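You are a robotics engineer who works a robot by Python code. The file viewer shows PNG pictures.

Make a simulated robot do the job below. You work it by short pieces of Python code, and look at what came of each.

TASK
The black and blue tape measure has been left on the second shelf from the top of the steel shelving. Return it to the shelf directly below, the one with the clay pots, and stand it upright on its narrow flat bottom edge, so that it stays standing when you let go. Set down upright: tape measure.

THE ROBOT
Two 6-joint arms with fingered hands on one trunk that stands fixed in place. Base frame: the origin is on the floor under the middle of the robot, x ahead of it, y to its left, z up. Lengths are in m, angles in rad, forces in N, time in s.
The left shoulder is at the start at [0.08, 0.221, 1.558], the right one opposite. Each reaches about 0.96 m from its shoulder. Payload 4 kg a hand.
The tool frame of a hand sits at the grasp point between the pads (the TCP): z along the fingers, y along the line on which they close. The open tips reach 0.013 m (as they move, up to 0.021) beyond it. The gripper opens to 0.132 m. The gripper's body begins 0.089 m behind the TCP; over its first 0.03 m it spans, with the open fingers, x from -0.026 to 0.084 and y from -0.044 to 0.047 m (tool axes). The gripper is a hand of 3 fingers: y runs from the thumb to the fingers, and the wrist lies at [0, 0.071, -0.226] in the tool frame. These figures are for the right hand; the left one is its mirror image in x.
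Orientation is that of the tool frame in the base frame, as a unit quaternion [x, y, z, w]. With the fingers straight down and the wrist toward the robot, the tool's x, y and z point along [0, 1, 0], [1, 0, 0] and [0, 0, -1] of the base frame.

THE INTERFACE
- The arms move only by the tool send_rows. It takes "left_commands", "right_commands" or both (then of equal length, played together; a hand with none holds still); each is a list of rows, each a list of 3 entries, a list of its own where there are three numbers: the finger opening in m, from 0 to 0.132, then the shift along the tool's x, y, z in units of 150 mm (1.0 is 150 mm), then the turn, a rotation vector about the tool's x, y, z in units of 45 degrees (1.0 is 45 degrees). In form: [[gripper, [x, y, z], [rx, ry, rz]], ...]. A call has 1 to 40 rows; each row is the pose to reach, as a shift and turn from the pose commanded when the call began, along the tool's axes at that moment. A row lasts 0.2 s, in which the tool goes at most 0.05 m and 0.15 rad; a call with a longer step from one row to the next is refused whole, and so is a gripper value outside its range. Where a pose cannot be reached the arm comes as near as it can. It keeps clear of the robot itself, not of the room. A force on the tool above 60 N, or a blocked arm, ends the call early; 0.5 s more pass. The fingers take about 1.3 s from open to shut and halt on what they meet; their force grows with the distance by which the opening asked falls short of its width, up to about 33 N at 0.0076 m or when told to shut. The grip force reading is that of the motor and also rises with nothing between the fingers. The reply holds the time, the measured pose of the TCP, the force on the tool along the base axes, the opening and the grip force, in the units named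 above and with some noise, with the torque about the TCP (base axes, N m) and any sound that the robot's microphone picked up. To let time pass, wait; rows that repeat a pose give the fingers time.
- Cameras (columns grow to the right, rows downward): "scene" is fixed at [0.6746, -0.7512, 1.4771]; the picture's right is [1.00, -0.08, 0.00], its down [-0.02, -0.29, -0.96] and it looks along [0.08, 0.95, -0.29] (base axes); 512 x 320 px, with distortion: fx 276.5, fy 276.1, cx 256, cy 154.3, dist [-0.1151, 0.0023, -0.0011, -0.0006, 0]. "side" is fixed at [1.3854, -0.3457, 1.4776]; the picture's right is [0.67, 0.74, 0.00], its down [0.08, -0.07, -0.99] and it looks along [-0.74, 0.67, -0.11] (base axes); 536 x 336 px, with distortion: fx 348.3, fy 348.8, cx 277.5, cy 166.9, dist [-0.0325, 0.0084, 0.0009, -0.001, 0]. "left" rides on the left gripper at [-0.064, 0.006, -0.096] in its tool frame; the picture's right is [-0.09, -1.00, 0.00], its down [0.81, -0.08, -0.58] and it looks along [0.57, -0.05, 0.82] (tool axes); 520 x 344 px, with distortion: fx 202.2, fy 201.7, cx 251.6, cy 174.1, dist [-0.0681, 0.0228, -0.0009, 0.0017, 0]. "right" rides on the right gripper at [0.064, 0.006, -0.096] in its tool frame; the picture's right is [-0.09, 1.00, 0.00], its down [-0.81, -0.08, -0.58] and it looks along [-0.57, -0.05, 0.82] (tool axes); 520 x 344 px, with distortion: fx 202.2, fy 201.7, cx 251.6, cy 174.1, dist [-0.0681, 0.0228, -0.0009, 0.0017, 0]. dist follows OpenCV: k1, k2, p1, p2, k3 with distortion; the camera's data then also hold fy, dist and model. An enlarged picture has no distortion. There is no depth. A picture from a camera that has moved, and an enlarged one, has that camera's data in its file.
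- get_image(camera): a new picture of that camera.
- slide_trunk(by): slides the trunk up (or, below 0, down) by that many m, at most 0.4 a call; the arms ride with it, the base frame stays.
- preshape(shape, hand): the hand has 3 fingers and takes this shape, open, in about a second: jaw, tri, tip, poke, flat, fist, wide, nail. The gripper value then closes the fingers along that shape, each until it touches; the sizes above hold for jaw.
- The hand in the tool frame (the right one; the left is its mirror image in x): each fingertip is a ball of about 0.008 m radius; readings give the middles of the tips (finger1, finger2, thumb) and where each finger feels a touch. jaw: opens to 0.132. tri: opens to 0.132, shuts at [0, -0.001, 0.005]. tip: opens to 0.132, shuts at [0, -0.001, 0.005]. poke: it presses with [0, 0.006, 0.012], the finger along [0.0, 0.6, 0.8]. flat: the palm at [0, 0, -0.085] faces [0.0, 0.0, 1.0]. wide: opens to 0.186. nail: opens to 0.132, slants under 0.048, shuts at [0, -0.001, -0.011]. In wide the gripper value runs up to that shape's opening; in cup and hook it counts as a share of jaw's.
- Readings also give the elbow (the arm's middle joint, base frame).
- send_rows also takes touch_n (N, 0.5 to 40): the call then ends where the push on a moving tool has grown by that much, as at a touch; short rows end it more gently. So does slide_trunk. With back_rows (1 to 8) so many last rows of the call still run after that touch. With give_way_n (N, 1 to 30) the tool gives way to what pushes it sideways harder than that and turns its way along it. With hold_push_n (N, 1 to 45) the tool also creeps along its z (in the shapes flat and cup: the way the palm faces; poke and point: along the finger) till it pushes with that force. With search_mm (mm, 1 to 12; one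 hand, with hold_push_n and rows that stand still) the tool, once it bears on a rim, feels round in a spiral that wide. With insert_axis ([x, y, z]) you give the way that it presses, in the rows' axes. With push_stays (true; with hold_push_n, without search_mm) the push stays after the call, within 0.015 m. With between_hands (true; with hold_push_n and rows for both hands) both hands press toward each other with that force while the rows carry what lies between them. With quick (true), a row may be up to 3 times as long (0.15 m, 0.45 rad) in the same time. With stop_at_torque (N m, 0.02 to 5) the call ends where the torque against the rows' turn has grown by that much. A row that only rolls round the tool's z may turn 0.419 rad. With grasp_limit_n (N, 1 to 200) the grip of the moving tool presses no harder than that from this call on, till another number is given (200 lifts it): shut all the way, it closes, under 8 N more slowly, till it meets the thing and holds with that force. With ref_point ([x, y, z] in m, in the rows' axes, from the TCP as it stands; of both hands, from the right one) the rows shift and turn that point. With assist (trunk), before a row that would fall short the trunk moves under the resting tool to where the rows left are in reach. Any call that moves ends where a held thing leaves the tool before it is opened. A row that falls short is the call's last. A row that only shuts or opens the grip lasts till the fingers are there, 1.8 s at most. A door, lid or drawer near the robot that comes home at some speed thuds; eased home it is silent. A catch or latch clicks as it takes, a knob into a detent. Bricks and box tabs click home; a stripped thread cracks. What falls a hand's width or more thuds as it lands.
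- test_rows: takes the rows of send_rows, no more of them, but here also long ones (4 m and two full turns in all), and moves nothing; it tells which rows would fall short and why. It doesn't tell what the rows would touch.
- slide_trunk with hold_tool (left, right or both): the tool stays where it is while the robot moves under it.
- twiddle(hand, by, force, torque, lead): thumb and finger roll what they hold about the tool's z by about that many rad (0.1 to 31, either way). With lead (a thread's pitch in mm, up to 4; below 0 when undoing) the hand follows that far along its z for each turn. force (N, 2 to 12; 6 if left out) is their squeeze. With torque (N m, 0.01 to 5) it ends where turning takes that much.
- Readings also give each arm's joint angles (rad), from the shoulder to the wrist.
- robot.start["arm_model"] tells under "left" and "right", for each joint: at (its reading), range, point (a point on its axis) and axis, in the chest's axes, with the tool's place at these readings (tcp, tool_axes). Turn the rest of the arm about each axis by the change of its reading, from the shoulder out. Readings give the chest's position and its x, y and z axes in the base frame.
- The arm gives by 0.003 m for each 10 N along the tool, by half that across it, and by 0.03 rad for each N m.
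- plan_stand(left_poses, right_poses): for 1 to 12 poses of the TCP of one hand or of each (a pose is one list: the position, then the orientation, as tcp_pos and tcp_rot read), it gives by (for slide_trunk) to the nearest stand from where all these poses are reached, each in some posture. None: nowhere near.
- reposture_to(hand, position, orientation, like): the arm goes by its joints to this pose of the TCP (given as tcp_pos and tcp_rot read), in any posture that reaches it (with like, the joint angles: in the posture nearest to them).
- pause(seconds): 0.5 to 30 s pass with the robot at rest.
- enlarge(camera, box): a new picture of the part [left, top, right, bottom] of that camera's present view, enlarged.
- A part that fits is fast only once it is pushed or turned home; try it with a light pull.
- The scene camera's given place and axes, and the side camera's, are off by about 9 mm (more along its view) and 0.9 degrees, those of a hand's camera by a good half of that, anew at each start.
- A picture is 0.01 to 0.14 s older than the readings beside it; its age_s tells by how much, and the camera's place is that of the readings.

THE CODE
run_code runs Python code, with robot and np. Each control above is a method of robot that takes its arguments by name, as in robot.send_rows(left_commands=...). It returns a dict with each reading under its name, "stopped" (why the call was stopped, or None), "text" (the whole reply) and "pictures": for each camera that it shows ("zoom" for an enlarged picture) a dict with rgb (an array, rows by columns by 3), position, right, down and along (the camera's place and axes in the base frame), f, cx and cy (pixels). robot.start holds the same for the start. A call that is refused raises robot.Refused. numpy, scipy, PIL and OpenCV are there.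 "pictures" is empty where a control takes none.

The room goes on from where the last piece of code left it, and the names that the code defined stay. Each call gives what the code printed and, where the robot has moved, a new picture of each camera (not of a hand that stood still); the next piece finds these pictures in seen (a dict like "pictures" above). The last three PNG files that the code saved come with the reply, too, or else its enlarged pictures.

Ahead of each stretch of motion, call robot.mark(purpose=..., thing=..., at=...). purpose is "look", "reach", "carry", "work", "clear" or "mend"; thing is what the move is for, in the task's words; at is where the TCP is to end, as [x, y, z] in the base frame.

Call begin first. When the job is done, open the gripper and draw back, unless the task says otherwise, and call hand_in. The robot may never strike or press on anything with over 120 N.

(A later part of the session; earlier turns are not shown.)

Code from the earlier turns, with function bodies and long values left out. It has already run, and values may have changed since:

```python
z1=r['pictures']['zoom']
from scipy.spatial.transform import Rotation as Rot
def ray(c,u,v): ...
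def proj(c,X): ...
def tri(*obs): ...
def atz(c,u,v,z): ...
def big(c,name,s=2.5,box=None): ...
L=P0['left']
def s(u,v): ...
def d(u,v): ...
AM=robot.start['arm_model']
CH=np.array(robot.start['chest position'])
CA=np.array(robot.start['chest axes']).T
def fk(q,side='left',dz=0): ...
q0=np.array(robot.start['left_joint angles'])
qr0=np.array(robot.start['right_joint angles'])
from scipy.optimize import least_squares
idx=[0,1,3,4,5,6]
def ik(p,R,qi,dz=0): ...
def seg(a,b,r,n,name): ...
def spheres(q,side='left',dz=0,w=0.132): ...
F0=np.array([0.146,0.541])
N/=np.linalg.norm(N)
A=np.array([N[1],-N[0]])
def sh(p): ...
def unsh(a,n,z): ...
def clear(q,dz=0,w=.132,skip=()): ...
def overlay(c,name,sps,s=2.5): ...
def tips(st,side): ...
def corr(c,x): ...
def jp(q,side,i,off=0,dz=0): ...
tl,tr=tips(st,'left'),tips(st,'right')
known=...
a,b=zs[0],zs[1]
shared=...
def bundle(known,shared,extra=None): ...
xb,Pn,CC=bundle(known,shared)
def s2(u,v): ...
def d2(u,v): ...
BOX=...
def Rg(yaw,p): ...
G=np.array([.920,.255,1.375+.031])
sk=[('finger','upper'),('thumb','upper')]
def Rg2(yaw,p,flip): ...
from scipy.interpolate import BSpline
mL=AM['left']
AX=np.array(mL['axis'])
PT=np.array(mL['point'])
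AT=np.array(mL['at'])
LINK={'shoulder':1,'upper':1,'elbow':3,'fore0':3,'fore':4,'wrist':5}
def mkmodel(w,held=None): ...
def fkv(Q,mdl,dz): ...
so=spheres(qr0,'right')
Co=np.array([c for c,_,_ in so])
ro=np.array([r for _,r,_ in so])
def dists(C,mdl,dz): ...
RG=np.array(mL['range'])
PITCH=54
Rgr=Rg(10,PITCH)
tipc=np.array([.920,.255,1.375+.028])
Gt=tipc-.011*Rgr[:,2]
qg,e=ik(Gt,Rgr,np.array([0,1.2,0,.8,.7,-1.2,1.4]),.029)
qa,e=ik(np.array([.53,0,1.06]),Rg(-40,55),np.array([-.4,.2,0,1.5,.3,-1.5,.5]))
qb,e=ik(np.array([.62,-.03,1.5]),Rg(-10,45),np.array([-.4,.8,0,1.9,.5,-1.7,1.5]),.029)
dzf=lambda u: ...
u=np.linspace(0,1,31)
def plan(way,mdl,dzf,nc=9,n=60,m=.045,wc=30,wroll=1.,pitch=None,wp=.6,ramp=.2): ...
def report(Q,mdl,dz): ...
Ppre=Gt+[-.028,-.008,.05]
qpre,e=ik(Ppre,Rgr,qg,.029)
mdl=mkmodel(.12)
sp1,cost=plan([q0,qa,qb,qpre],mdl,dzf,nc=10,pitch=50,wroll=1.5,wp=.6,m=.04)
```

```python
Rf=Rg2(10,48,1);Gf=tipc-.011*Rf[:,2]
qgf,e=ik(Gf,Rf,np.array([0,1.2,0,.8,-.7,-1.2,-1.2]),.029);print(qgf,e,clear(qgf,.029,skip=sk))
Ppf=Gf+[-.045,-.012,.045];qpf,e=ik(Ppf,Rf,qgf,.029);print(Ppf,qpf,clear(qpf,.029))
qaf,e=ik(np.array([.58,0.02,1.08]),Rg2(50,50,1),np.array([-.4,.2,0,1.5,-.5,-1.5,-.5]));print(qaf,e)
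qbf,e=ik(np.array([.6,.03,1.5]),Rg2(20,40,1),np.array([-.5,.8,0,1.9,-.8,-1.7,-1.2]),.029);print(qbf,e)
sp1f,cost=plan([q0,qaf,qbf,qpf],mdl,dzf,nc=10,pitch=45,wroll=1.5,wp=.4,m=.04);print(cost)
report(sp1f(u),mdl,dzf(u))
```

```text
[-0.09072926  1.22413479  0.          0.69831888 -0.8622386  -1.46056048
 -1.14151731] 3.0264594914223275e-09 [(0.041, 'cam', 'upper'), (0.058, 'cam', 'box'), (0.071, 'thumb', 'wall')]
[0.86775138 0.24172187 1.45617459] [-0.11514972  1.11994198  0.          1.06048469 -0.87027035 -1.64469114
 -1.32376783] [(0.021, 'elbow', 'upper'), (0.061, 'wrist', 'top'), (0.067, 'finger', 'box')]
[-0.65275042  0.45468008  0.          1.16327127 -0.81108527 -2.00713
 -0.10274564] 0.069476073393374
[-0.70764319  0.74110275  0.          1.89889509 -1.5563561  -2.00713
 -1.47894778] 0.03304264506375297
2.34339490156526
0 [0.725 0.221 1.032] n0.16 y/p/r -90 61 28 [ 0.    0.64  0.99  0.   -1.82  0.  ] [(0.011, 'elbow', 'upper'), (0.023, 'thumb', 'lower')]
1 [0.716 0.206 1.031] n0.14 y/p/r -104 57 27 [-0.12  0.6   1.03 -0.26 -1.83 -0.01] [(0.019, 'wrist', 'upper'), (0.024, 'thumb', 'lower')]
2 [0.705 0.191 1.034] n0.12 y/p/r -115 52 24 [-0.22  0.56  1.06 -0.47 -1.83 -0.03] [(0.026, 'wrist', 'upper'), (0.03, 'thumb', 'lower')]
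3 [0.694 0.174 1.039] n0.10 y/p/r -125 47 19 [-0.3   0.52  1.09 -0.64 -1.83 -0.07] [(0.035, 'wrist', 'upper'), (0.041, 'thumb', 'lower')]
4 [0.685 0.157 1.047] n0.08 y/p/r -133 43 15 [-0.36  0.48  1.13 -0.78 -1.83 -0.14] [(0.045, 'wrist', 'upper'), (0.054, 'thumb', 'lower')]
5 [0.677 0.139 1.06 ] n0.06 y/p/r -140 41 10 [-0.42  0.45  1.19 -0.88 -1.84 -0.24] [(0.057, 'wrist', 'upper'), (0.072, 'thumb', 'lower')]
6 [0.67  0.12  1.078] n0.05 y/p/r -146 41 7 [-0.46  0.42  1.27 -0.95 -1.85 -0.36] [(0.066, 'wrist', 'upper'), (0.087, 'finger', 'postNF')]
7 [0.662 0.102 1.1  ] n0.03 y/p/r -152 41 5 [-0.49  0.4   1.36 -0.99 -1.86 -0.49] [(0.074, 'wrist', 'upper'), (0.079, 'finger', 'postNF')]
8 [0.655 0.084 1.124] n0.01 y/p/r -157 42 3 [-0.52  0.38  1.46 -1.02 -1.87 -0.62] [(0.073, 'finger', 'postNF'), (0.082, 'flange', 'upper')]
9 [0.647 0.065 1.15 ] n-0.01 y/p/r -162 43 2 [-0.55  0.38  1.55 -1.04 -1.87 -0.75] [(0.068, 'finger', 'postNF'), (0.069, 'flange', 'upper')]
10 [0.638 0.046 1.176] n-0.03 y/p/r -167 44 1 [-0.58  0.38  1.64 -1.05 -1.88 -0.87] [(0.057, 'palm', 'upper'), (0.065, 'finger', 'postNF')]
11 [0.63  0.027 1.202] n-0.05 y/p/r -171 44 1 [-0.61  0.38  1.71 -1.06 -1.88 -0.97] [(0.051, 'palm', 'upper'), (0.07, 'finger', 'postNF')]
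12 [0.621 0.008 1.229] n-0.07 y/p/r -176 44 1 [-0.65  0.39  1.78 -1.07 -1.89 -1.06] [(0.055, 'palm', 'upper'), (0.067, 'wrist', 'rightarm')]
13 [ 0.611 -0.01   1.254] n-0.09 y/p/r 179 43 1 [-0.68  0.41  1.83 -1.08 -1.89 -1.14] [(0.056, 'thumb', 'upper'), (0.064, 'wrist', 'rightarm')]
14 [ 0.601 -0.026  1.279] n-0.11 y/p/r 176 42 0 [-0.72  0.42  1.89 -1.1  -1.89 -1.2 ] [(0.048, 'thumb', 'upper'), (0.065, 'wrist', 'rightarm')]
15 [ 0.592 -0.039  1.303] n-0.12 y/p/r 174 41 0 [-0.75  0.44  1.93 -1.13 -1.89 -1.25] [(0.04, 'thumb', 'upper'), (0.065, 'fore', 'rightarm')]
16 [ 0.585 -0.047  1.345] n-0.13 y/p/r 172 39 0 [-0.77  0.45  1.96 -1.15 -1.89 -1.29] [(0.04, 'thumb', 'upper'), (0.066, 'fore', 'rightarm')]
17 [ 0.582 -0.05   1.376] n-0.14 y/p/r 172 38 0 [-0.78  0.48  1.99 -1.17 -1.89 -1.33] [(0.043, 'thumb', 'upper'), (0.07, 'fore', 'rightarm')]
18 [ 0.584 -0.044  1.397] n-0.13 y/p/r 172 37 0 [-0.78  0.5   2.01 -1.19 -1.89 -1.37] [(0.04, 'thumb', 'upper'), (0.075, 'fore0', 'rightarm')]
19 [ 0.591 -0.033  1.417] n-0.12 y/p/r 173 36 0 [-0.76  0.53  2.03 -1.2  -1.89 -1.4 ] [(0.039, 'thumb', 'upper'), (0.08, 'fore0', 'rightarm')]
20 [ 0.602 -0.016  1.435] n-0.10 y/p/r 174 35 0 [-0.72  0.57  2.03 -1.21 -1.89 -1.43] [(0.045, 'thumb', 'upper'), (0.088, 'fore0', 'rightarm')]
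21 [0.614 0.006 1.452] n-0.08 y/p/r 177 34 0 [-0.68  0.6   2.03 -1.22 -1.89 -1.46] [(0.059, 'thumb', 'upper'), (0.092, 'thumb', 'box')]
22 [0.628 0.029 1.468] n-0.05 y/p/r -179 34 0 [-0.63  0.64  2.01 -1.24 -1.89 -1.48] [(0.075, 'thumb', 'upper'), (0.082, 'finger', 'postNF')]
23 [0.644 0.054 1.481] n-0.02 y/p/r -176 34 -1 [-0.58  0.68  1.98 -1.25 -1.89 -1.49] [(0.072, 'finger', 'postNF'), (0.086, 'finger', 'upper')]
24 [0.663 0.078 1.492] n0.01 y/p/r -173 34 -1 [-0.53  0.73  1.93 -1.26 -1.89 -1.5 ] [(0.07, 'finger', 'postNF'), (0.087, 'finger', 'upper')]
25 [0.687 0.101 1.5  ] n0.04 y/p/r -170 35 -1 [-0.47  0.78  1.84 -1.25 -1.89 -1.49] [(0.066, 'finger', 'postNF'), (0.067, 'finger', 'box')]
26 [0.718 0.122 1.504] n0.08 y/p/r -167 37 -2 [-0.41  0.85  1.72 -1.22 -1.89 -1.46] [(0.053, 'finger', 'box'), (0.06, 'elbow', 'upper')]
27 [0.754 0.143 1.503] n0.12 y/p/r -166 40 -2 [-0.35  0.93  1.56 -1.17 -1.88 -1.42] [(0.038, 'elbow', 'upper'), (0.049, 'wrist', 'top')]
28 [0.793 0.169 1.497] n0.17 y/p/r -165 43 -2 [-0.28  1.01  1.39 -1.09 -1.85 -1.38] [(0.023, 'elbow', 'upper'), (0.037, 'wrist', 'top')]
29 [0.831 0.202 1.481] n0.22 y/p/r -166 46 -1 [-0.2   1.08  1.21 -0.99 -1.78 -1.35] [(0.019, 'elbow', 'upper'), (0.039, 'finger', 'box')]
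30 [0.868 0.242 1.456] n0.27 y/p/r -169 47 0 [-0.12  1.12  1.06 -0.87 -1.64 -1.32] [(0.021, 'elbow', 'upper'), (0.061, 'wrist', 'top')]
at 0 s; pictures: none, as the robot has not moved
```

```python
BOX['upper']=([-.02,-.018,1.328],[.895,.45,1.378])
PITCH=49;Rf=Rg2(10,PITCH,1);Gf=tipc-.011*Rf[:,2]
qgf,e=ik(Gf,Rf,qgf,.029);print(Gf,qgf,e,clear(qgf,.029,skip=sk))
Ppf=Gf+[-.028,-.02,.052];qpf,e=ik(Ppf,Rf,qgf,.029);print(Ppf,qpf,clear(qpf,.029))
US=.68;dzf=lambda u:(u>US)*.029
way=[sp1f(x) for x in np.linspace(0,1,8)];way[-1]=qpf
mdl=mkmodel(.118)
sp1,cost=plan(way,mdl,dzf,nc=10,pitch=46,wroll=1.5,wp=.4,m=.045);print(cost)
u=np.linspace(0,1,41);report(sp1(u),mdl,dzf(u))
```

```text
[0.91289299 0.25374684 1.41130181] [-0.08957532  1.24490254  0.          0.66298394 -0.85739424 -1.46239214
 -1.14295523] 3.554239335721633e-09 [(0.043, 'cam', 'upper'), (0.059, 'cam', 'box'), (0.071, 'thumb', 'wall')]
[0.88489299 0.23374684 1.46330181] [-0.12270078  1.20745118  0.          0.90243023 -0.8673172  -1.61685592
 -1.27671187] [(0.051, 'wrist', 'top'), (0.053, 'elbow', 'upper'), (0.069, 'cam', 'box')]
2.9573036858274993
0 [0.725 0.221 1.032] n0.16 y/p/r -90 61 28 [ 0.    0.64  0.99  0.   -1.82  0.  ] [(0.017, 'elbow', 'upper'), (0.023, 'thumb', 'lower')]
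1 [0.717 0.21  1.031] n0.14 y/p/r -100 59 28 [-0.09  0.61  1.02 -0.2  -1.83 -0.  ] [(0.018, 'wrist', 'upper'), (0.023, 'thumb', 'lower')]
2 [0.709 0.2   1.032] n0.13 y/p/r -109 55 25 [-0.17  0.59  1.04 -0.37 -1.84 -0.01] [(0.022, 'wrist', 'upper'), (0.027, 'thumb', 'lower')]
3 [0.701 0.189 1.035] n0.12 y/p/r -118 51 22 [-0.24  0.56  1.06 -0.52 -1.84 -0.04] [(0.029, 'wrist', 'upper'), (0.034, 'thumb', 'lower')]
4 [0.693 0.177 1.039] n0.10 y/p/r -124 47 19 [-0.3   0.53  1.08 -0.65 -1.85 -0.07] [(0.036, 'wrist', 'upper'), (0.042, 'thumb', 'lower')]
5 [0.685 0.165 1.044] n0.09 y/p/r -130 44 15 [-0.35  0.5   1.1  -0.75 -1.85 -0.12] [(0.044, 'wrist', 'upper'), (0.051, 'thumb', 'lower')]
6 [0.679 0.152 1.051] n0.08 y/p/r -136 42 11 [-0.39  0.47  1.14 -0.84 -1.85 -0.18] [(0.055, 'wrist', 'upper'), (0.063, 'thumb', 'lower')]
7 [0.673 0.139 1.062] n0.06 y/p/r -140 41 9 [-0.42  0.45  1.19 -0.9  -1.86 -0.26] [(0.064, 'wrist', 'upper'), (0.077, 'thumb', 'lower')]
8 [0.668 0.127 1.075] n0.05 y/p/r -145 41 6 [-0.45  0.43  1.25 -0.95 -1.86 -0.35] [(0.07, 'wrist', 'upper'), (0.092, 'thumb', 'lower')]
9 [0.663 0.114 1.089] n0.04 y/p/r -149 41 4 [-0.48  0.41  1.32 -0.99 -1.87 -0.44] [(0.076, 'wrist', 'upper'), (0.087, 'finger', 'postNF')]
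10 [0.658 0.101 1.105] n0.02 y/p/r -153 42 3 [-0.5   0.39  1.39 -1.01 -1.87 -0.54] [(0.081, 'wrist', 'upper'), (0.082, 'finger', 'postNF')]
11 [0.652 0.089 1.123] n0.01 y/p/r -156 43 2 [-0.52  0.38  1.46 -1.03 -1.88 -0.64] [(0.079, 'finger', 'postNF'), (0.084, 'flange', 'upper')]
12 [0.647 0.077 1.141] n-0.00 y/p/r -160 44 2 [-0.54  0.38  1.53 -1.04 -1.88 -0.74] [(0.074, 'flange', 'upper'), (0.075, 'finger', 'postNF')]
13 [0.642 0.064 1.159] n-0.01 y/p/r -164 45 1 [-0.55  0.37  1.59 -1.04 -1.88 -0.83] [(0.066, 'palm', 'upper'), (0.072, 'finger', 'postNF')]
14 [0.636 0.051 1.178] n-0.03 y/p/r -167 45 1 [-0.57  0.37  1.65 -1.05 -1.88 -0.91] [(0.057, 'palm', 'upper'), (0.07, 'finger', 'postNF')]
15 [0.631 0.037 1.197] n-0.04 y/p/r -171 45 1 [-0.59  0.38  1.71 -1.05 -1.89 -0.98] [(0.052, 'palm', 'upper'), (0.072, 'finger', 'postNF')]
16 [0.624 0.024 1.216] n-0.06 y/p/r -174 45 1 [-0.62  0.38  1.76 -1.06 -1.89 -1.05] [(0.053, 'palm', 'upper'), (0.075, 'wrist', 'rightarm')]
17 [0.618 0.01  1.235] n-0.07 y/p/r -177 45 1 [-0.64  0.39  1.81 -1.06 -1.89 -1.11] [(0.059, 'palm', 'upper'), (0.072, 'wrist', 'rightarm')]
18 [ 0.611 -0.003  1.254] n-0.08 y/p/r 179 44 0 [-0.67  0.4   1.85 -1.08 -1.89 -1.16] [(0.057, 'thumb', 'upper'), (0.069, 'wrist', 'rightarm')]
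19 [ 0.603 -0.015  1.273] n-0.10 y/p/r 177 43 0 [-0.7   0.41  1.89 -1.09 -1.89 -1.21] [(0.052, 'thumb', 'upper'), (0.069, 'wrist', 'rightarm')]
20 [ 0.596 -0.027  1.291] n-0.11 y/p/r 175 42 0 [-0.72  0.42  1.92 -1.11 -1.89 -1.24] [(0.046, 'thumb', 'upper'), (0.07, 'fore', 'rightarm')]
21 [ 0.589 -0.036  1.31 ] n-0.12 y/p/r 173 41 0 [-0.75  0.43  1.96 -1.13 -1.89 -1.28] [(0.043, 'thumb', 'upper'), (0.069, 'fore', 'rightarm')]
22 [ 0.584 -0.043  1.328] n-0.13 y/p/r 172 39 0 [-0.77  0.45  1.98 -1.15 -1.89 -1.31] [(0.045, 'thumb', 'upper'), (0.071, 'fore', 'rightarm')]
23 [ 0.58  -0.046  1.347] n-0.14 y/p/r 171 38 0 [-0.78  0.47  2.01 -1.17 -1.89 -1.34] [(0.05, 'thumb', 'upper'), (0.073, 'fore', 'rightarm')]
24 [ 0.579 -0.046  1.365] n-0.14 y/p/r 171 37 0 [-0.79  0.49  2.03 -1.19 -1.89 -1.36] [(0.05, 'thumb', 'upper'), (0.076, 'fore0', 'rightarm')]
25 [ 0.58  -0.043  1.384] n-0.13 y/p/r 172 35 0 [-0.79  0.51  2.04 -1.21 -1.89 -1.39] [(0.047, 'thumb', 'upper'), (0.076, 'fore0', 'rightarm')]
26 [ 0.583 -0.036  1.401] n-0.13 y/p/r 173 34 0 [-0.78  0.54  2.05 -1.24 -1.89 -1.42] [(0.044, 'thumb', 'upper'), (0.078, 'fore0', 'rightarm')]
27 [ 0.588 -0.025  1.417] n-0.12 y/p/r 174 33 0 [-0.76  0.56  2.06 -1.26 -1.89 -1.44] [(0.043, 'thumb', 'upper'), (0.082, 'fore0', 'rightarm')]
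28 [ 0.595 -0.012  1.46 ] n-0.10 y/p/r 176 32 0 [-0.74  0.59  2.06 -1.28 -1.89 -1.46] [(0.073, 'thumb', 'upper'), (0.087, 'fore0', 'rightarm')]
29 [0.604 0.005 1.473] n-0.08 y/p/r 178 32 -1 [-0.71  0.62  2.05 -1.3  -1.89 -1.47] [(0.082, 'thumb', 'upper'), (0.092, 'fore0', 'rightarm')]
30 [0.614 0.024 1.483] n-0.06 y/p/r -178 31 -1 [-0.67  0.64  2.04 -1.31 -1.89 -1.48] [(0.092, 'thumb', 'upper'), (0.093, 'finger', 'postNF')]
31 [0.627 0.044 1.492] n-0.04 y/p/r -175 31 -1 [-0.63  0.67  2.01 -1.32 -1.89 -1.49] [(0.082, 'finger', 'postNF'), (0.1, 'thumb', 'upper')]
32 [0.643 0.065 1.498] n-0.01 y/p/r -172 32 -1 [-0.58  0.7   1.97 -1.32 -1.89 -1.48] [(0.076, 'finger', 'postNF'), (0.1, 'finger', 'upper')]
33 [0.663 0.086 1.503] n0.02 y/p/r -170 32 -1 [-0.53  0.74  1.92 -1.31 -1.89 -1.48] [(0.074, 'finger', 'postNF'), (0.09, 'finger', 'box')]
34 [0.686 0.105 1.506] n0.05 y/p/r -168 33 -1 [-0.48  0.79  1.84 -1.28 -1.89 -1.46] [(0.069, 'finger', 'box'), (0.069, 'finger', 'postNF')]
35 [0.714 0.124 1.506] n0.08 y/p/r -166 35 -1 [-0.42  0.84  1.74 -1.24 -1.89 -1.44] [(0.055, 'finger', 'box'), (0.066, 'finger', 'postNF')]
36 [0.745 0.143 1.504] n0.11 y/p/r -165 38 -1 [-0.36  0.9   1.62 -1.18 -1.88 -1.41] [(0.049, 'elbow', 'upper'), (0.052, 'finger', 'box')]
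37 [0.78  0.163 1.5  ] n0.15 y/p/r -165 40 -1 [-0.3   0.97  1.47 -1.11 -1.85 -1.38] [(0.032, 'elbow', 'upper'), (0.041, 'wrist', 'top')]
38 [0.815 0.185 1.492] n0.19 y/p/r -166 43 -1 [-0.24  1.05  1.3  -1.04 -1.8  -1.35] [(0.024, 'elbow', 'upper'), (0.039, 'wrist', 'top')]
39 [0.851 0.209 1.48 ] n0.23 y/p/r -167 46 0 [-0.18  1.12  1.11 -0.95 -1.73 -1.31] [(0.032, 'elbow', 'upper'), (0.042, 'wrist', 'top')]
40 [0.885 0.234 1.463] n0.28 y/p/r -169 48 0 [-0.12  1.21  0.9  -0.87 -1.62 -1.28] [(0.051, 'wrist', 'top'), (0.053, 'elbow', 'upper')]
at 0 s; pictures: none, as the robot has not moved
```

```python
def mkrows(P,R,p0,R0,W):
    W=np.broadcast_to(W,len(P))
    return [[float(w),[float(v) for v in R0.T@(p-p0)/.15],[float(v) for v in Rot.from_matrix(R0.T@r).as_rotvec()/(np.pi/4)]] for p,r,w in zip(P,R,W)]
def resample(P,R,dp=.03,dr=.11,e0=3,e1=3):
    ds=np.hypot(np.linalg.norm(np.diff(P,axis=0),axis=1)/dp,np.linalg.norm(Rot.from_matrix(R[1:]@R[:-1].transpose(0,2,1)).as_rotvec(),axis=1)/dr)
    sl=np.r_[0,np.cumsum(ds)];n=int(np.ceil(sl[-1]+(e0+e1)/2))
    v=np.minimum(1,np.minimum((np.arange(n)+1)/(e0+1),(n-np.arange(n))/(e1+1)));t=np.cumsum(v)/v.sum()*sl[-1]
    from scipy.spatial.transform import Slerp
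    t=np.clip(t,0,sl[-1])
    return np.stack([np.interp(t,sl,P[:,j]) for j in range(3)],1),Slerp(sl,Rot.from_matrix(R))(t).as_matrix()
def anchor(P,R,p0,R0):
    w=np.linspace(1,0,len(P));dv=Rot.from_matrix(R0@R[0].T).as_rotvec()
    return P+np.outer(w,p0-P[0]),Rot.from_rotvec(np.outer(w,dv)).as_matrix()@R
def pose(r): return np.array(r['left_tcp_pos']),Rot.from_quat(r['left_tcp_rot']).as_matrix()
pc,Rc=pose(robot.start)
P,R,_=fkv(sp1(np.linspace(0,US,200)),mdl,0.);P,R=anchor(P,R,pc,Rc);P1,R1=resample(P,R,.035,.12)
rows1=mkrows(P1,R1,pc,Rc,np.interp(np.arange(len(P1)),[0,6,len(P1)],[.132,.118,.118]))
print(len(rows1),P1[-1]);print(robot.test_rows(left_commands=rows1)['text'])
```

```text
28 [ 0.58912011 -0.02306718  1.41991942]
every row is in reach
left fingertips at the last pose, as now bent (base frame): [[0.578, -0.097, 1.407], [0.591, -0.098, 1.428], [0.597, 0.051, 1.42]]
at 0 s; pictures: scene, side
```

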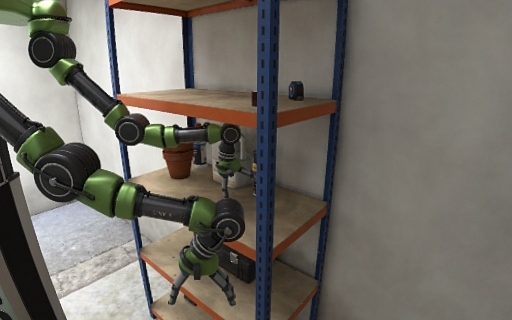

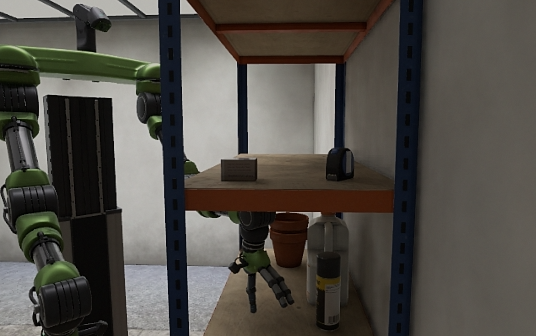

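```python
robot.mark(purpose='reach',thing='tape measure',at=[float(v) for v in Gf])
r=robot.send_rows(left_commands=rows1);print(r['text'])
if r['stopped'] is None:
    pc,Rc=P1[-1],R1[-1]
    up=min(.028,r['trunk travel left (down, up)'][1]-.001) if 'trunk travel left (down, up)' in r else .028
    r=robot.slide_trunk(by=up);print(r['text']);pc=pc+[0,0,up]
print(pc,sp1(US))
```

```text
time: 6.2
left_tcp_pos: [0.5887, -0.0251, 1.4197]
left_tcp_rot: [0.88, -0.042, 0.472, 0.016]
left_ft_force: [-0.6, 0.1, -0.4]
left_torque: [-0.03, 0.01, 0.0]
left_width: 0.1189
left_grasp_force: 0.1
left_shape: jaw
left_fingertips: [[-0.0116, 0.0674, 0.0054], [0.012, 0.0668, 0.0051], [0.0005, -0.0682, 0.004]]
left_joint angles: [-0.766, 0.569, 0.0, 2.075, -1.271, -1.895, -1.456]
left_elbow: [0.2471, 0.0593, 1.2624]
right_tcp_pos: [0.5982, -0.2215, 0.9419]
right_tcp_rot: [0.707, 0.707, 0.0, -0.001]
right_ft_force: [0.8, -0.7, 0.4]
right_torque: [-0.01, 0.0, -0.01]
right_width: 0.1319
right_grasp_force: 0.0
right_shape: jaw
right_fingertips: [[0.0125, 0.0744, 0.0051], [-0.0119, 0.0735, 0.0051], [0.0003, -0.0746, 0.0035]]
right_joint angles: [0.0, 0.681, 0.0, 0.644, 0.0, -2.021, 0.0]
right_elbow: [0.3436, -0.2212, 1.2924]
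left joints allow a turn about the tool's z of: [1.571, -0.175]
trunk travel left (down, up): [-0.811, 0.029]
chest position: [0.004, -0.0024, 1.5582]
chest axes: [[1.0, 0.0, -0.003], [0.0, 1.0, 0.0009], [0.003, -0.0009, 1.0]]
time: 7.4
left_tcp_pos: [0.5891, -0.0258, 1.4477]
left_tcp_rot: [0.879, -0.044, 0.475, 0.017]
left_ft_force: [-0.9, -0.7, 0.8]
left_torque: [0.0, 0.02, 0.01]
left_width: 0.1189
left_grasp_force: 0.0
left_shape: jaw
left_fingertips: [[-0.0116, 0.0674, 0.0054], [0.012, 0.0668, 0.0051], [0.0005, -0.0682, 0.004]]
left_joint angles: [-0.768, 0.567, 0.0, 2.075, -1.272, -1.89, -1.452]
left_elbow: [0.2498, 0.0566, 1.2892]
right_tcp_pos: [0.5999, -0.2213, 0.9708]
right_tcp_rot: [0.707, 0.707, 0.0, -0.001]
right_ft_force: [0.5, 0.3, -0.1]
right_torque: [-0.04, -0.01, 0.02]
right_width: 0.1319
right_grasp_force: 0.1
right_shape: jaw
right_fingertips: [[0.0125, 0.0744, 0.0051], [-0.0119, 0.0735, 0.0051], [0.0003, -0.0746, 0.0035]]
right_joint angles: [0.0, 0.679, 0.0, 0.648, 0.0, -2.025, 0.0]
right_elbow: [0.3453, -0.222, 1.3177]
trunk travel left (down, up): [-0.839, 0.001]
chest position: [0.0056, -0.0026, 1.5851]
chest axes: [[1.0, 0.0, -0.0032], [0.0, 1.0, 0.0009], [0.0032, -0.0009, 1.0]]
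[ 0.58912011 -0.02306718  1.44791942] [-0.75912805  0.56955858  0.          2.05912263 -1.26115255 -1.88857734
 -1.44250809]
at 7 s; pictures: scene, right, left, side
```

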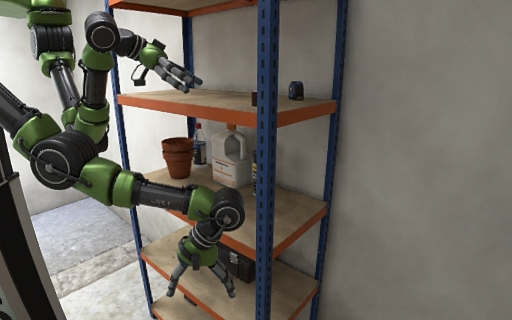

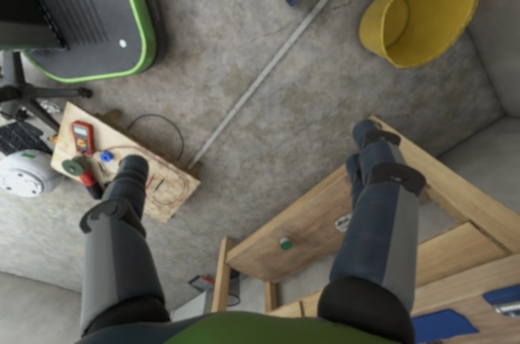

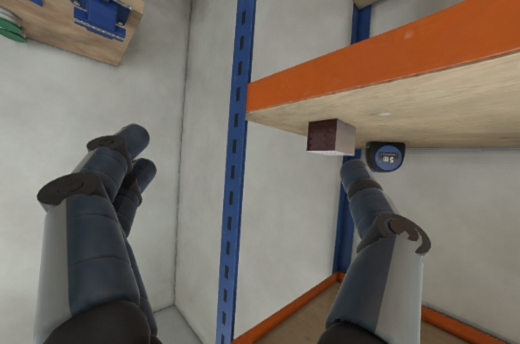

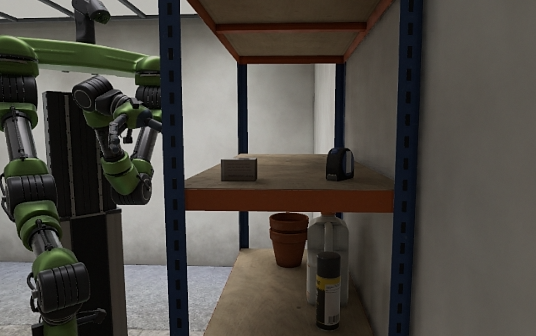

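```python
st2=r;V2=dict(seen)
e1=robot.enlarge(camera='left',box=[295,105,415,185])['pictures']['zoom']
e2=robot.enlarge(camera='scene',box=[130,45,215,100])['pictures']['zoom']
e3=robot.enlarge(camera='side',box=[90,85,180,145])['pictures']['zoom']
t2_=tips(st2,'left')
print(proj(CC('S',e2),t2_));print(proj(CC('D',e3),t2_))
lx=np.array([-np.sin(np.radians(10)),np.cos(np.radians(10)),0]);tx=np.array([lx[1],-lx[0],0])
Tc=np.array([.920,.255,1.375])
print('tape face corners',proj(CC('L',e1),[Tc-tx*.018+lx*i*.035+[0,0,h] for i in(-1,1) for h in(0,.07)]))
```

```text
[[346.09991666 261.89235713]
 [373.38378456 213.5140828 ]
 [419.78082797 219.11237643]]
[[168.91763834 360.03306452]
 [175.08457124 310.79561951]
 [503.8331257  321.86557856]]
tape face corners [[335.81939691 161.25839351]
 [324.04277146 299.02529878]
 [494.25668826 166.46506433]
 [481.19047302 309.2296467 ]]
at 7 s; pictures: 022_zoom.png, 023_zoom.png, 024_zoom.png
```

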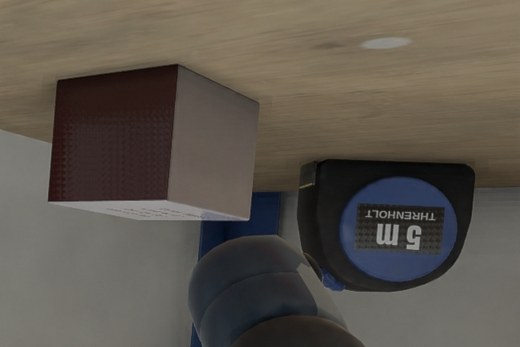

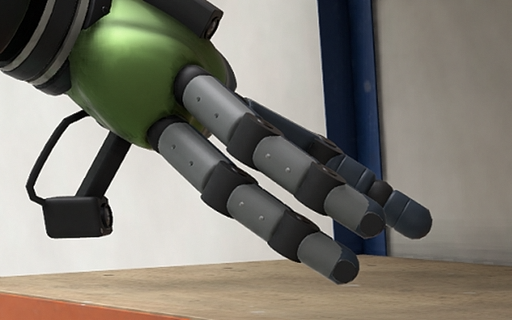

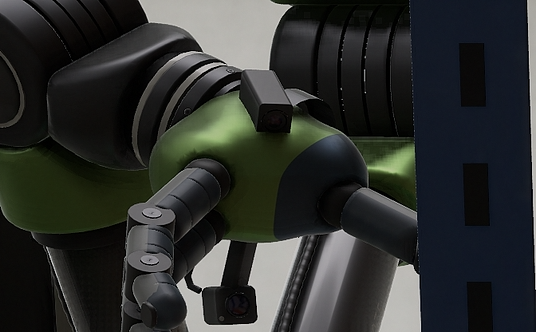

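```python
known2=known+[('S',(e2,341,265),t2_[0],.0015),('S',(e2,368,218),t2_[1],.0015),('S',(e2,414,221),t2_[2],.0015),('D',(e3,165,308),t2_[1],.002),
  ('L',(L,122.5,137),tl[0],.0015),('L',(L,367,175),tl[2],.0015)]
shared2={k:(list(v[0]),v[1]) for k,v in shared.items()}
shared2['hookTL'][0].append(('L',(e1,315,184)));shared2['hookTR'][0].append(('L',(e1,300,188)));shared2['hookBL'][0].append(('L',(e1,316,162)))
shared2['boxA']=([('L',(e1,57,80)),('D',d(554,452))],.0015);shared2['boxAt']=([('L',(e1,48,201)),('D',d(553,399))],.0015)
shared2['boxB']=([('L',(e1,178,64)),('S',(z1,95,222))],.001);shared2['boxBt']=([('L',(e1,167,202)),('S',(z1,94,159))],.001)
xb,Pn,CC=bundle(known2,shared2);zU=Pn['hookBL'][2]
print('backL',tri((CC('S',a),187,250),(CC('L',e1),474,167)))
L2=CC('L',V2['left']);print('front edge',[sh(atz(L2,u_,v_,zU)).round(3) for u_,v_ in [(248,111),(400,79),(519,52)]])
pc=np.array([.5891,-.0231,1.4479])
P,R,_=fkv(sp1(np.linspace(US,1,200)),mdl,.029);P,R=anchor(P,R,pc,Rc);P2,R2=resample(P,R,.03,.12,3,4)
rows2=mkrows(P2,R2,pc,Rc,.118);print(len(rows2),P2[-1])
```

```text
cost 13.251089877118641 127 [[-0.004  -0.004  -0.0069  0.0079  0.0019  0.0042]
 [-0.0007 -0.0014 -0.0058 -0.0099  0.0063  0.0009]
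 [-0.0034 -0.0014 -0.0007  0.002   0.0015 -0.0033]]
hookTL [0.9166 0.2176 1.3863] [0.786 0.285 1.386]
hookTR [0.938  0.2212 1.3862] [0.799 0.302 1.386]
hookBL [0.9172 0.2173 1.3741] [0.786 0.285 1.374]
hookBR [0.9385 0.2207 1.3741] [0.8   0.302 1.374]
ufront [ 0.8016 -0.0447  1.3735] [0.879 0.014 1.373]
uback [1.0633 0.2257 1.3738] [0.888 0.39  1.374]
ufrontb [ 0.8023 -0.0455  1.3321] [0.88  0.014 1.332]
ubackb [1.0652 0.2225 1.3313] [0.892 0.389 1.331]
ufarfront [0.1664 0.5373 1.375 ] [0.017 0.011 1.375]
topfarback [0.4542 0.8719 1.7576] [0.002 0.452 1.758]
topfarfront [0.1707 0.5365 1.751 ] [0.021 0.013 1.751]
knot [0.6891 0.3708 0.9496] [0.515 0.243 0.95 ]
lowback [1.0677 0.2416 0.9543] [0.88  0.405 0.954]
boxA [0.7766 0.0504 1.3741] [0.796 0.067 1.374]
boxAt [0.7767 0.0504 1.4176] [0.796 0.067 1.418]
boxB [0.7468 0.0817 1.373 ] [0.753 0.07  1.373]
boxBt [0.7459 0.0815 1.4178] [0.753 0.069 1.418]
backL (array([0.901 , 0.2857, 1.3749]), [0.0002, 0.0002])
front edge [array([ 0.826, -0.026,  1.374]), array([ 0.661, -0.014,  1.374]), array([ 0.609, -0.01 ,  1.374])]
19 [0.88489299 0.23374684 1.46330181]
at 7 s; pictures: none, as the robot has not moved
```

```python
t=robot.test_rows(left_commands=rows2);print(t['text'])
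if 'every row is in reach' in t['text']:
    robot.mark(purpose='reach',thing='tape measure',at=[float(v) for v in Gf])
    r=robot.send_rows(left_commands=rows2);print(r['text']);pc,Rc=P2[-1],R2[-1];st3=r
```

```text
every row is in reach
left fingertips at the last pose, as now bent (base frame): [[0.889, 0.166, 1.453], [0.907, 0.169, 1.469], [0.874, 0.3, 1.462]]
time: 12.5
left_tcp_pos: [0.8827, 0.2327, 1.4663]
left_tcp_rot: [0.933, 0.081, 0.35, -0.032]
left_ft_force: [1.2, 0.4, -0.4]
left_torque: [-0.02, -0.01, 0.0]
left_width: 0.1189
left_grasp_force: 0.1
left_shape: jaw
left_fingertips: [[-0.0116, 0.0674, 0.0054], [0.012, 0.0668, 0.0051], [0.0005, -0.0682, 0.004]]
left_joint angles: [-0.127, 1.187, 0.0, 0.974, -0.876, -1.649, -1.309]
left_elbow: [0.4385, 0.1735, 1.4801]
right_tcp_pos: [0.6008, -0.2213, 0.9707]
right_tcp_rot: [0.707, 0.707, 0.0, -0.001]
right_ft_force: [-0.1, 0.4, 0.9]
right_torque: [0.01, 0.0, 0.03]
right_width: 0.1319
right_grasp_force: 0.0
right_shape: jaw
right_fingertips: [[0.0125, 0.0744, 0.0051], [-0.0119, 0.0735, 0.0051], [0.0003, -0.0746, 0.0035]]
right_joint angles: [0.0, 0.674, 0.0, 0.661, 0.0, -2.032, 0.0]
right_elbow: [0.3456, -0.2218, 1.3151]
left joints allow a turn about the tool's z of: [1.571, -4.363]
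trunk travel left (down, up): [-0.839, 0.001]
chest position: [0.0074, 0.0005, 1.5848]
chest axes: [[1.0, 0.0, -0.004], [0.0, 1.0, 0.0002], [0.004, -0.0002, 1.0]]
at 13 s; pictures: scene, left, side
```

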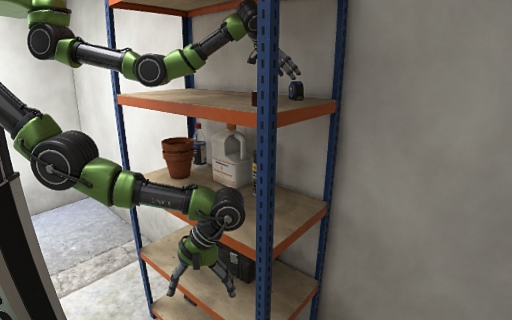

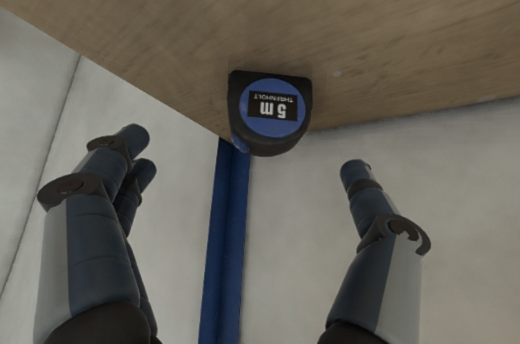

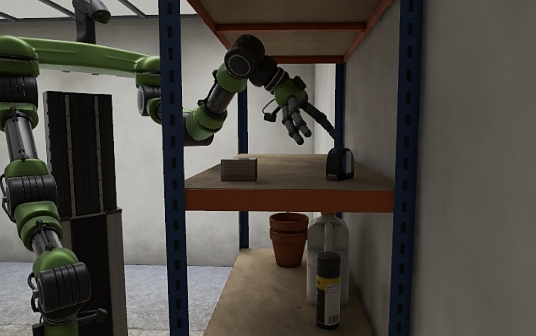

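```python
V3=dict(seen)
g1=robot.enlarge(camera='left',box=[200,60,350,165])['pictures']['zoom']
g2=robot.enlarge(camera='scene',box=[260,50,340,105])['pictures']['zoom']
g3=robot.enlarge(camera='side',box=[275,115,375,185])['pictures']['zoom']
t3_=tips(st3,'left');print(t3_)
print(proj(CC('S',g2),t3_));print(proj(CC('D',g3),t3_))
Tc=np.array([.9215,.2545,1.374])
print('tape face corners',proj(CC('L',g1),[Tc-tx*.0165+lx*i*.035+[0,0,h] for i in(-1,1) for h in(0,.065)]))
print(pc-pose(st3)[0],Rot.from_matrix(Rc@pose(st3)[1].T).as_rotvec())
```

```text
[[0.88927953 0.16545754 1.45439869]
 [0.90649301 0.1690502  1.47015301]
 [0.87383214 0.30039572 1.46382188]]
[[215.67047605 166.06394587]
 [244.44925248 138.00478217]
 [148.76254913 145.08405004]]
[[150.11980649 125.99891931]
 [186.23474563  88.94768154]
 [320.86934015  99.29621831]]
tape face corners [[115.14894688  26.3714074 ]
 [ 91.11962251 264.79582725]
 [385.5899684   54.37925993]
 [389.4709266  289.73054997]]
[ 0.00219299  0.00104684 -0.00299819] [-0.00339054  0.00189464  0.00020774]
at 13 s; pictures: 028_zoom.png, 029_zoom.png, 030_zoom.png
```

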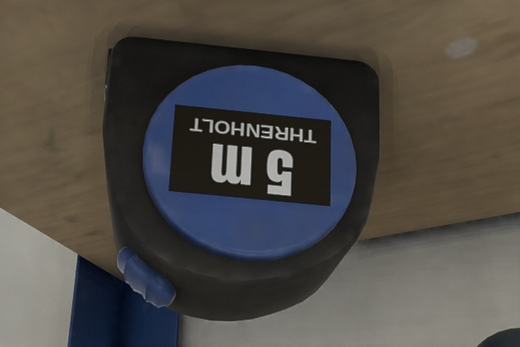

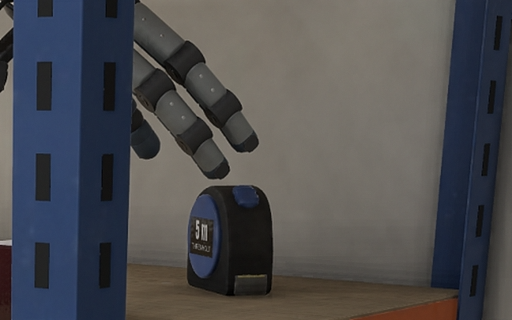

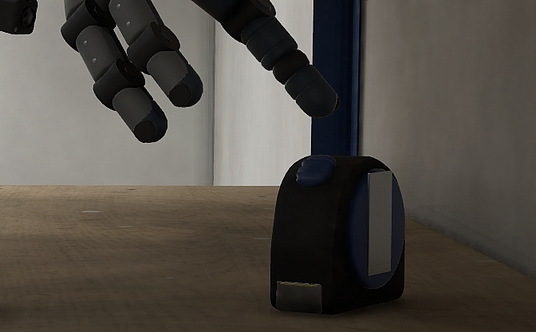

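```python
g1c=CC('L',g1);ac=CC('S',a)
lab=[tri((g1c,176,104),(ac,228,202)),tri((g1c,331,120),(ac,189,193)),tri((g1c,330,206),(ac,191,139)),tri((g1c,169,191),(ac,230,147))]
for x in lab: print(x)
dv=lab[1][0]+lab[2][0]-lab[0][0]-lab[3][0];print('yaw',np.degrees(np.arctan2(-dv[0],dv[1])))
cen=np.mean([x[0] for x in lab],0);print('label centre',cen,(cen-Tc)@tx,(cen-Tc)@lx)
p1,p2=atz(g1c,124,37,1.374),atz(g1c,366,61,1.374);print(p1,p2,np.degrees(np.arctan2(-(p2-p1)[0],(p2-p1)[1])))
def atplane(c,u,v,p,n):
    o,rr=ray(c,u,v);return o+rr*((p-o)@n)/(rr@n)
for uv in[(112,50),(104,120),(108,170),(379,80),(380,150),(371,200)]:
    X=atplane(g1c,*uv,Tc-tx*.013,tx);print(uv,round((X-Tc)@lx,4),round(X[2]-1.374,4))
```

```text
(array([0.9049, 0.2329, 1.3979]), [0.0005, 0.0005])
(array([0.8974, 0.2699, 1.3986]), [0.0002, 0.0002])
(array([0.8979, 0.2703, 1.4203]), [0.0006, 0.0006])
(array([0.9054, 0.233 , 1.4196]), [0.0006, 0.0006])
yaw 11.413702207025386
label centre [0.9014   0.251525 1.4091  ] -0.020311239164104506 0.0005605253058939768
[0.9142 0.2199 1.374 ] [0.9028 0.2826 1.374 ] 10.304846468766002
(112, 50) -0.0356 0.0041
(104, 120) -0.0358 0.0247
(108, 170) -0.0336 0.0384
(379, 80) 0.0345 0.005
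(380, 150) 0.0345 0.0257
(371, 200) 0.032 0.04
at 13 s; pictures: none, as the robot has not moved
```

```python
from scipy.spatial.transform import Slerp
def line(p0,R0,p1,R1,n=50):
    t=np.linspace(0,1,n);return p0+np.outer(t,p1-p0),Slerp([0,1],Rot.from_matrix([R0,R1]))(t).as_matrix()
Rf=Rg2(11,49,1);Gc=np.array([.9172,.2533,1.4062])
q,e=ik(Gc,Rf,qgf,.028);print(q,e,clear(q,.028,w=.1,skip=sk))
P,R=line(pc,Rc,Gc,Rf);P3,R3=resample(P,R,.016,.1,2,3)
P3=np.r_[P3,P3[-1:]];R3=np.r_[R3,R3[-1:]]
W=np.interp(np.arange(len(P3)),[0,2,len(P3)-2],[.118,.118,.098])
rows3=mkrows(P3,R3,pc,Rc,W)
t=robot.test_rows(left_commands=rows3);print(len(rows3),t['text'])
if 'every row is in reach' in t['text']:
    robot.mark(purpose='reach',thing='tape measure',at=[float(v) for v in Gc])
    r=robot.send_rows(left_commands=rows3);print(r['text']);pc,Rc=P3[-1],R3[-1];st4=r
    T4=tips(r,'left');print(T4,(T4-Tc)@tx,(T4-Tc)@lx)
    h2=robot.enlarge(camera='scene',box=[270,60,330,105])['pictures']['zoom']
    h3=robot.enlarge(camera='side',box=[285,125,375,185])['pictures']['zoom']
```

```text
[-0.09270063  1.28013094  0.          0.57704526 -0.86976346 -1.44433284
 -1.09132505] 2.9024255701739196e-10 [(0.038, 'cam', 'upper'), (0.057, 'cam', 'box'), (0.079, 'thumb', 'wall')]
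8 every row is in reach
left fingertips at the last pose, as now bent (base frame): [[0.923, 0.186, 1.396], [0.94, 0.189, 1.412], [0.905, 0.32, 1.405]]
time: 15.1
left_tcp_pos: [0.9171, 0.2513, 1.4071]
left_tcp_rot: [0.933, 0.086, 0.348, -0.033]
left_ft_force: [1.1, 0.8, -0.8]
left_torque: [0.03, 0.01, 0.08]
left_width: 0.098
left_grasp_force: 0.1
left_shape: jaw
left_fingertips: [[-0.0123, 0.0567, 0.0047], [0.0128, 0.0567, 0.0056], [-0.0001, -0.0582, 0.0044]]
left_joint angles: [-0.094, 1.239, 0.0, 0.684, -0.866, -1.478, -1.141]
left_elbow: [0.4464, 0.1853, 1.4951]
right_tcp_pos: [0.6008, -0.2212, 0.9707]
right_tcp_rot: [0.707, 0.707, 0.0, -0.001]
right_ft_force: [0.3, -1.1, -0.2]
right_torque: [-0.01, -0.01, -0.03]
right_width: 0.1319
right_grasp_force: 0.0
right_shape: jaw
right_fingertips: [[0.0125, 0.0744, 0.0051], [-0.0119, 0.0735, 0.0051], [0.0003, -0.0746, 0.0035]]
right_joint angles: [0.0, 0.672, 0.0, 0.661, 0.0, -2.032, 0.0]
right_elbow: [0.3456, -0.2218, 1.3151]
left joints allow a turn about the tool's z of: [1.571, -0.349]
trunk travel left (down, up): [-0.839, 0.001]
chest position: [0.0076, 0.0006, 1.5848]
chest axes: [[1.0, 0.0, -0.0041], [0.0, 1.0, 0.0001], [0.0041, -0.0001, 1.0]]
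[[0.92138643 0.1944416  1.39539448]
 [0.94061551 0.19800207 1.41115473]
 [0.90918211 0.30903294 1.40380993]] [-0.01054087  0.00901434 -0.0026612 ] [-0.05912625 -0.05895898  0.05584344]
at 15 s; pictures: scene, left, side, 033_zoom.png, 034_zoom.png
```

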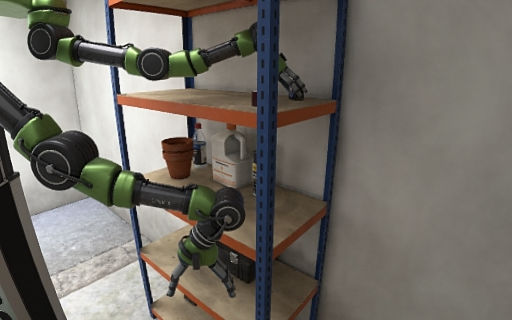

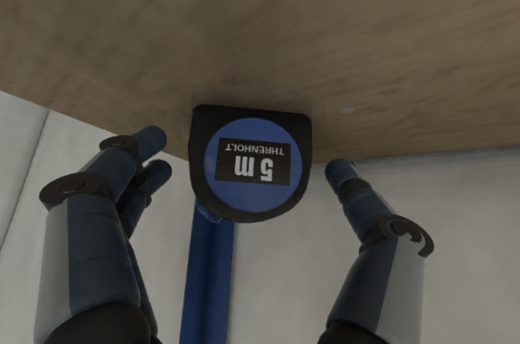

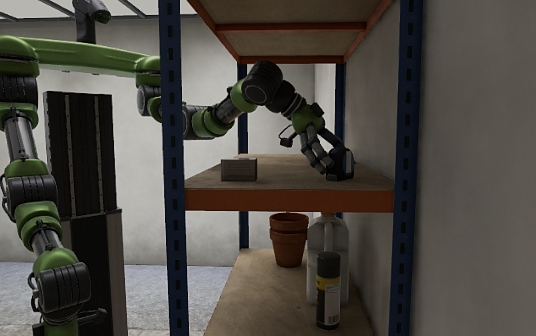

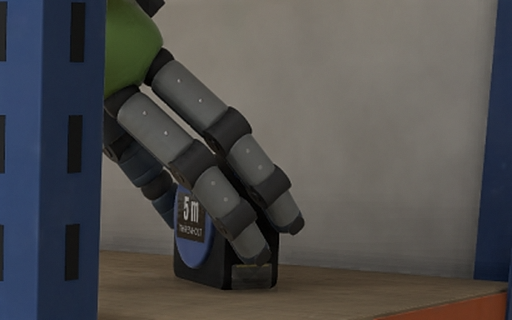

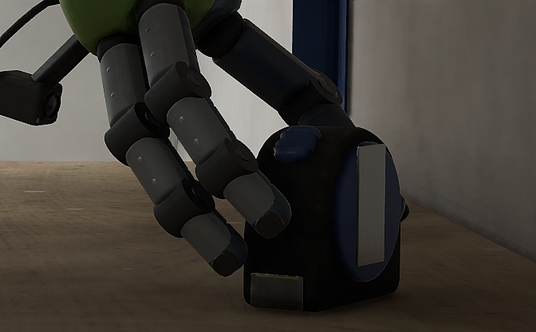

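```python
robot.mark(purpose='reach',thing='tape measure',at=[float(v) for v in Gc])
r=robot.send_rows(left_commands=[[0.0,[0,0,0],[0,0,0]]],grasp_limit_n=20);print(r['text']);st5=r
T5=tips(r,'left');print(T5,(T5-Tc)@tx,(T5-Tc)@lx)
k2=robot.enlarge(camera='scene',box=[270,60,330,105])['pictures']['zoom']
k3=robot.enlarge(camera='side',box=[285,125,375,185])['pictures']['zoom']
k1=robot.enlarge(camera='left',box=[140,85,370,240])['pictures']['zoom']
```

```text
time: 17.7
left_tcp_pos: [0.9161, 0.2529, 1.408]
left_tcp_rot: [0.932, 0.091, 0.349, -0.034]
left_ft_force: [0.2, 0.8, 0.2]
left_mean force: [-0.12, 0.31, 0.15]
left_torque: [-0.06, -0.04, -0.02]
left_width: 0.0638
left_grasp_force: 20.3
left_shape: jaw
left_fingertips: [[-0.0112, 0.0419, 0.0051], [0.0121, 0.0386, 0.0057], [-0.0002, -0.0412, 0.0038]]
left_touch: [[-0.0109, 0.0363, 0.0056], [0.0114, 0.0341, 0.0058], [-0.0015, -0.0356, 0.004]]
left_joint angles: [-0.094, 1.239, 0.0, 0.682, -0.867, -1.485, -1.136]
left_elbow: [0.4464, 0.1853, 1.4951]
right_tcp_pos: [0.6008, -0.2213, 0.9707]
right_tcp_rot: [0.707, 0.707, 0.0, -0.001]
right_ft_force: [-0.2, 0.2, 0.1]
right_mean force: [-0.09, 0.03, -0.01]
right_torque: [0.02, -0.02, 0.02]
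right_width: 0.1319
right_grasp_force: 0.0
right_shape: jaw
right_fingertips: [[0.0125, 0.0744, 0.0051], [-0.0119, 0.0735, 0.0051], [0.0003, -0.0746, 0.0035]]
right_joint angles: [0.0, 0.672, 0.0, 0.663, 0.0, -2.032, 0.0]
right_elbow: [0.3423, -0.2211, 1.3154]
left joints allow a turn about the tool's z of: [1.571, -0.349]
trunk travel left (down, up): [-0.839, 0.001]
chest position: [0.0076, 0.0006, 1.5848]
chest axes: [[1.0, 0.0, -0.0042], [0.0, 1.0, 0.0001], [0.0042, -0.0001, 1.0]]
[[0.9192036  0.21080396 1.39680396]
 [0.93618944 0.21751757 1.41165484]
 [0.91043353 0.29377537 1.40499739]] [-0.00984925  0.00804435 -0.00407825] [-0.04263343 -0.03897138  0.04060036]
at 18 s; pictures: scene, left, side, 037_zoom.png, 038_zoom.png, 039_zoom.png
```

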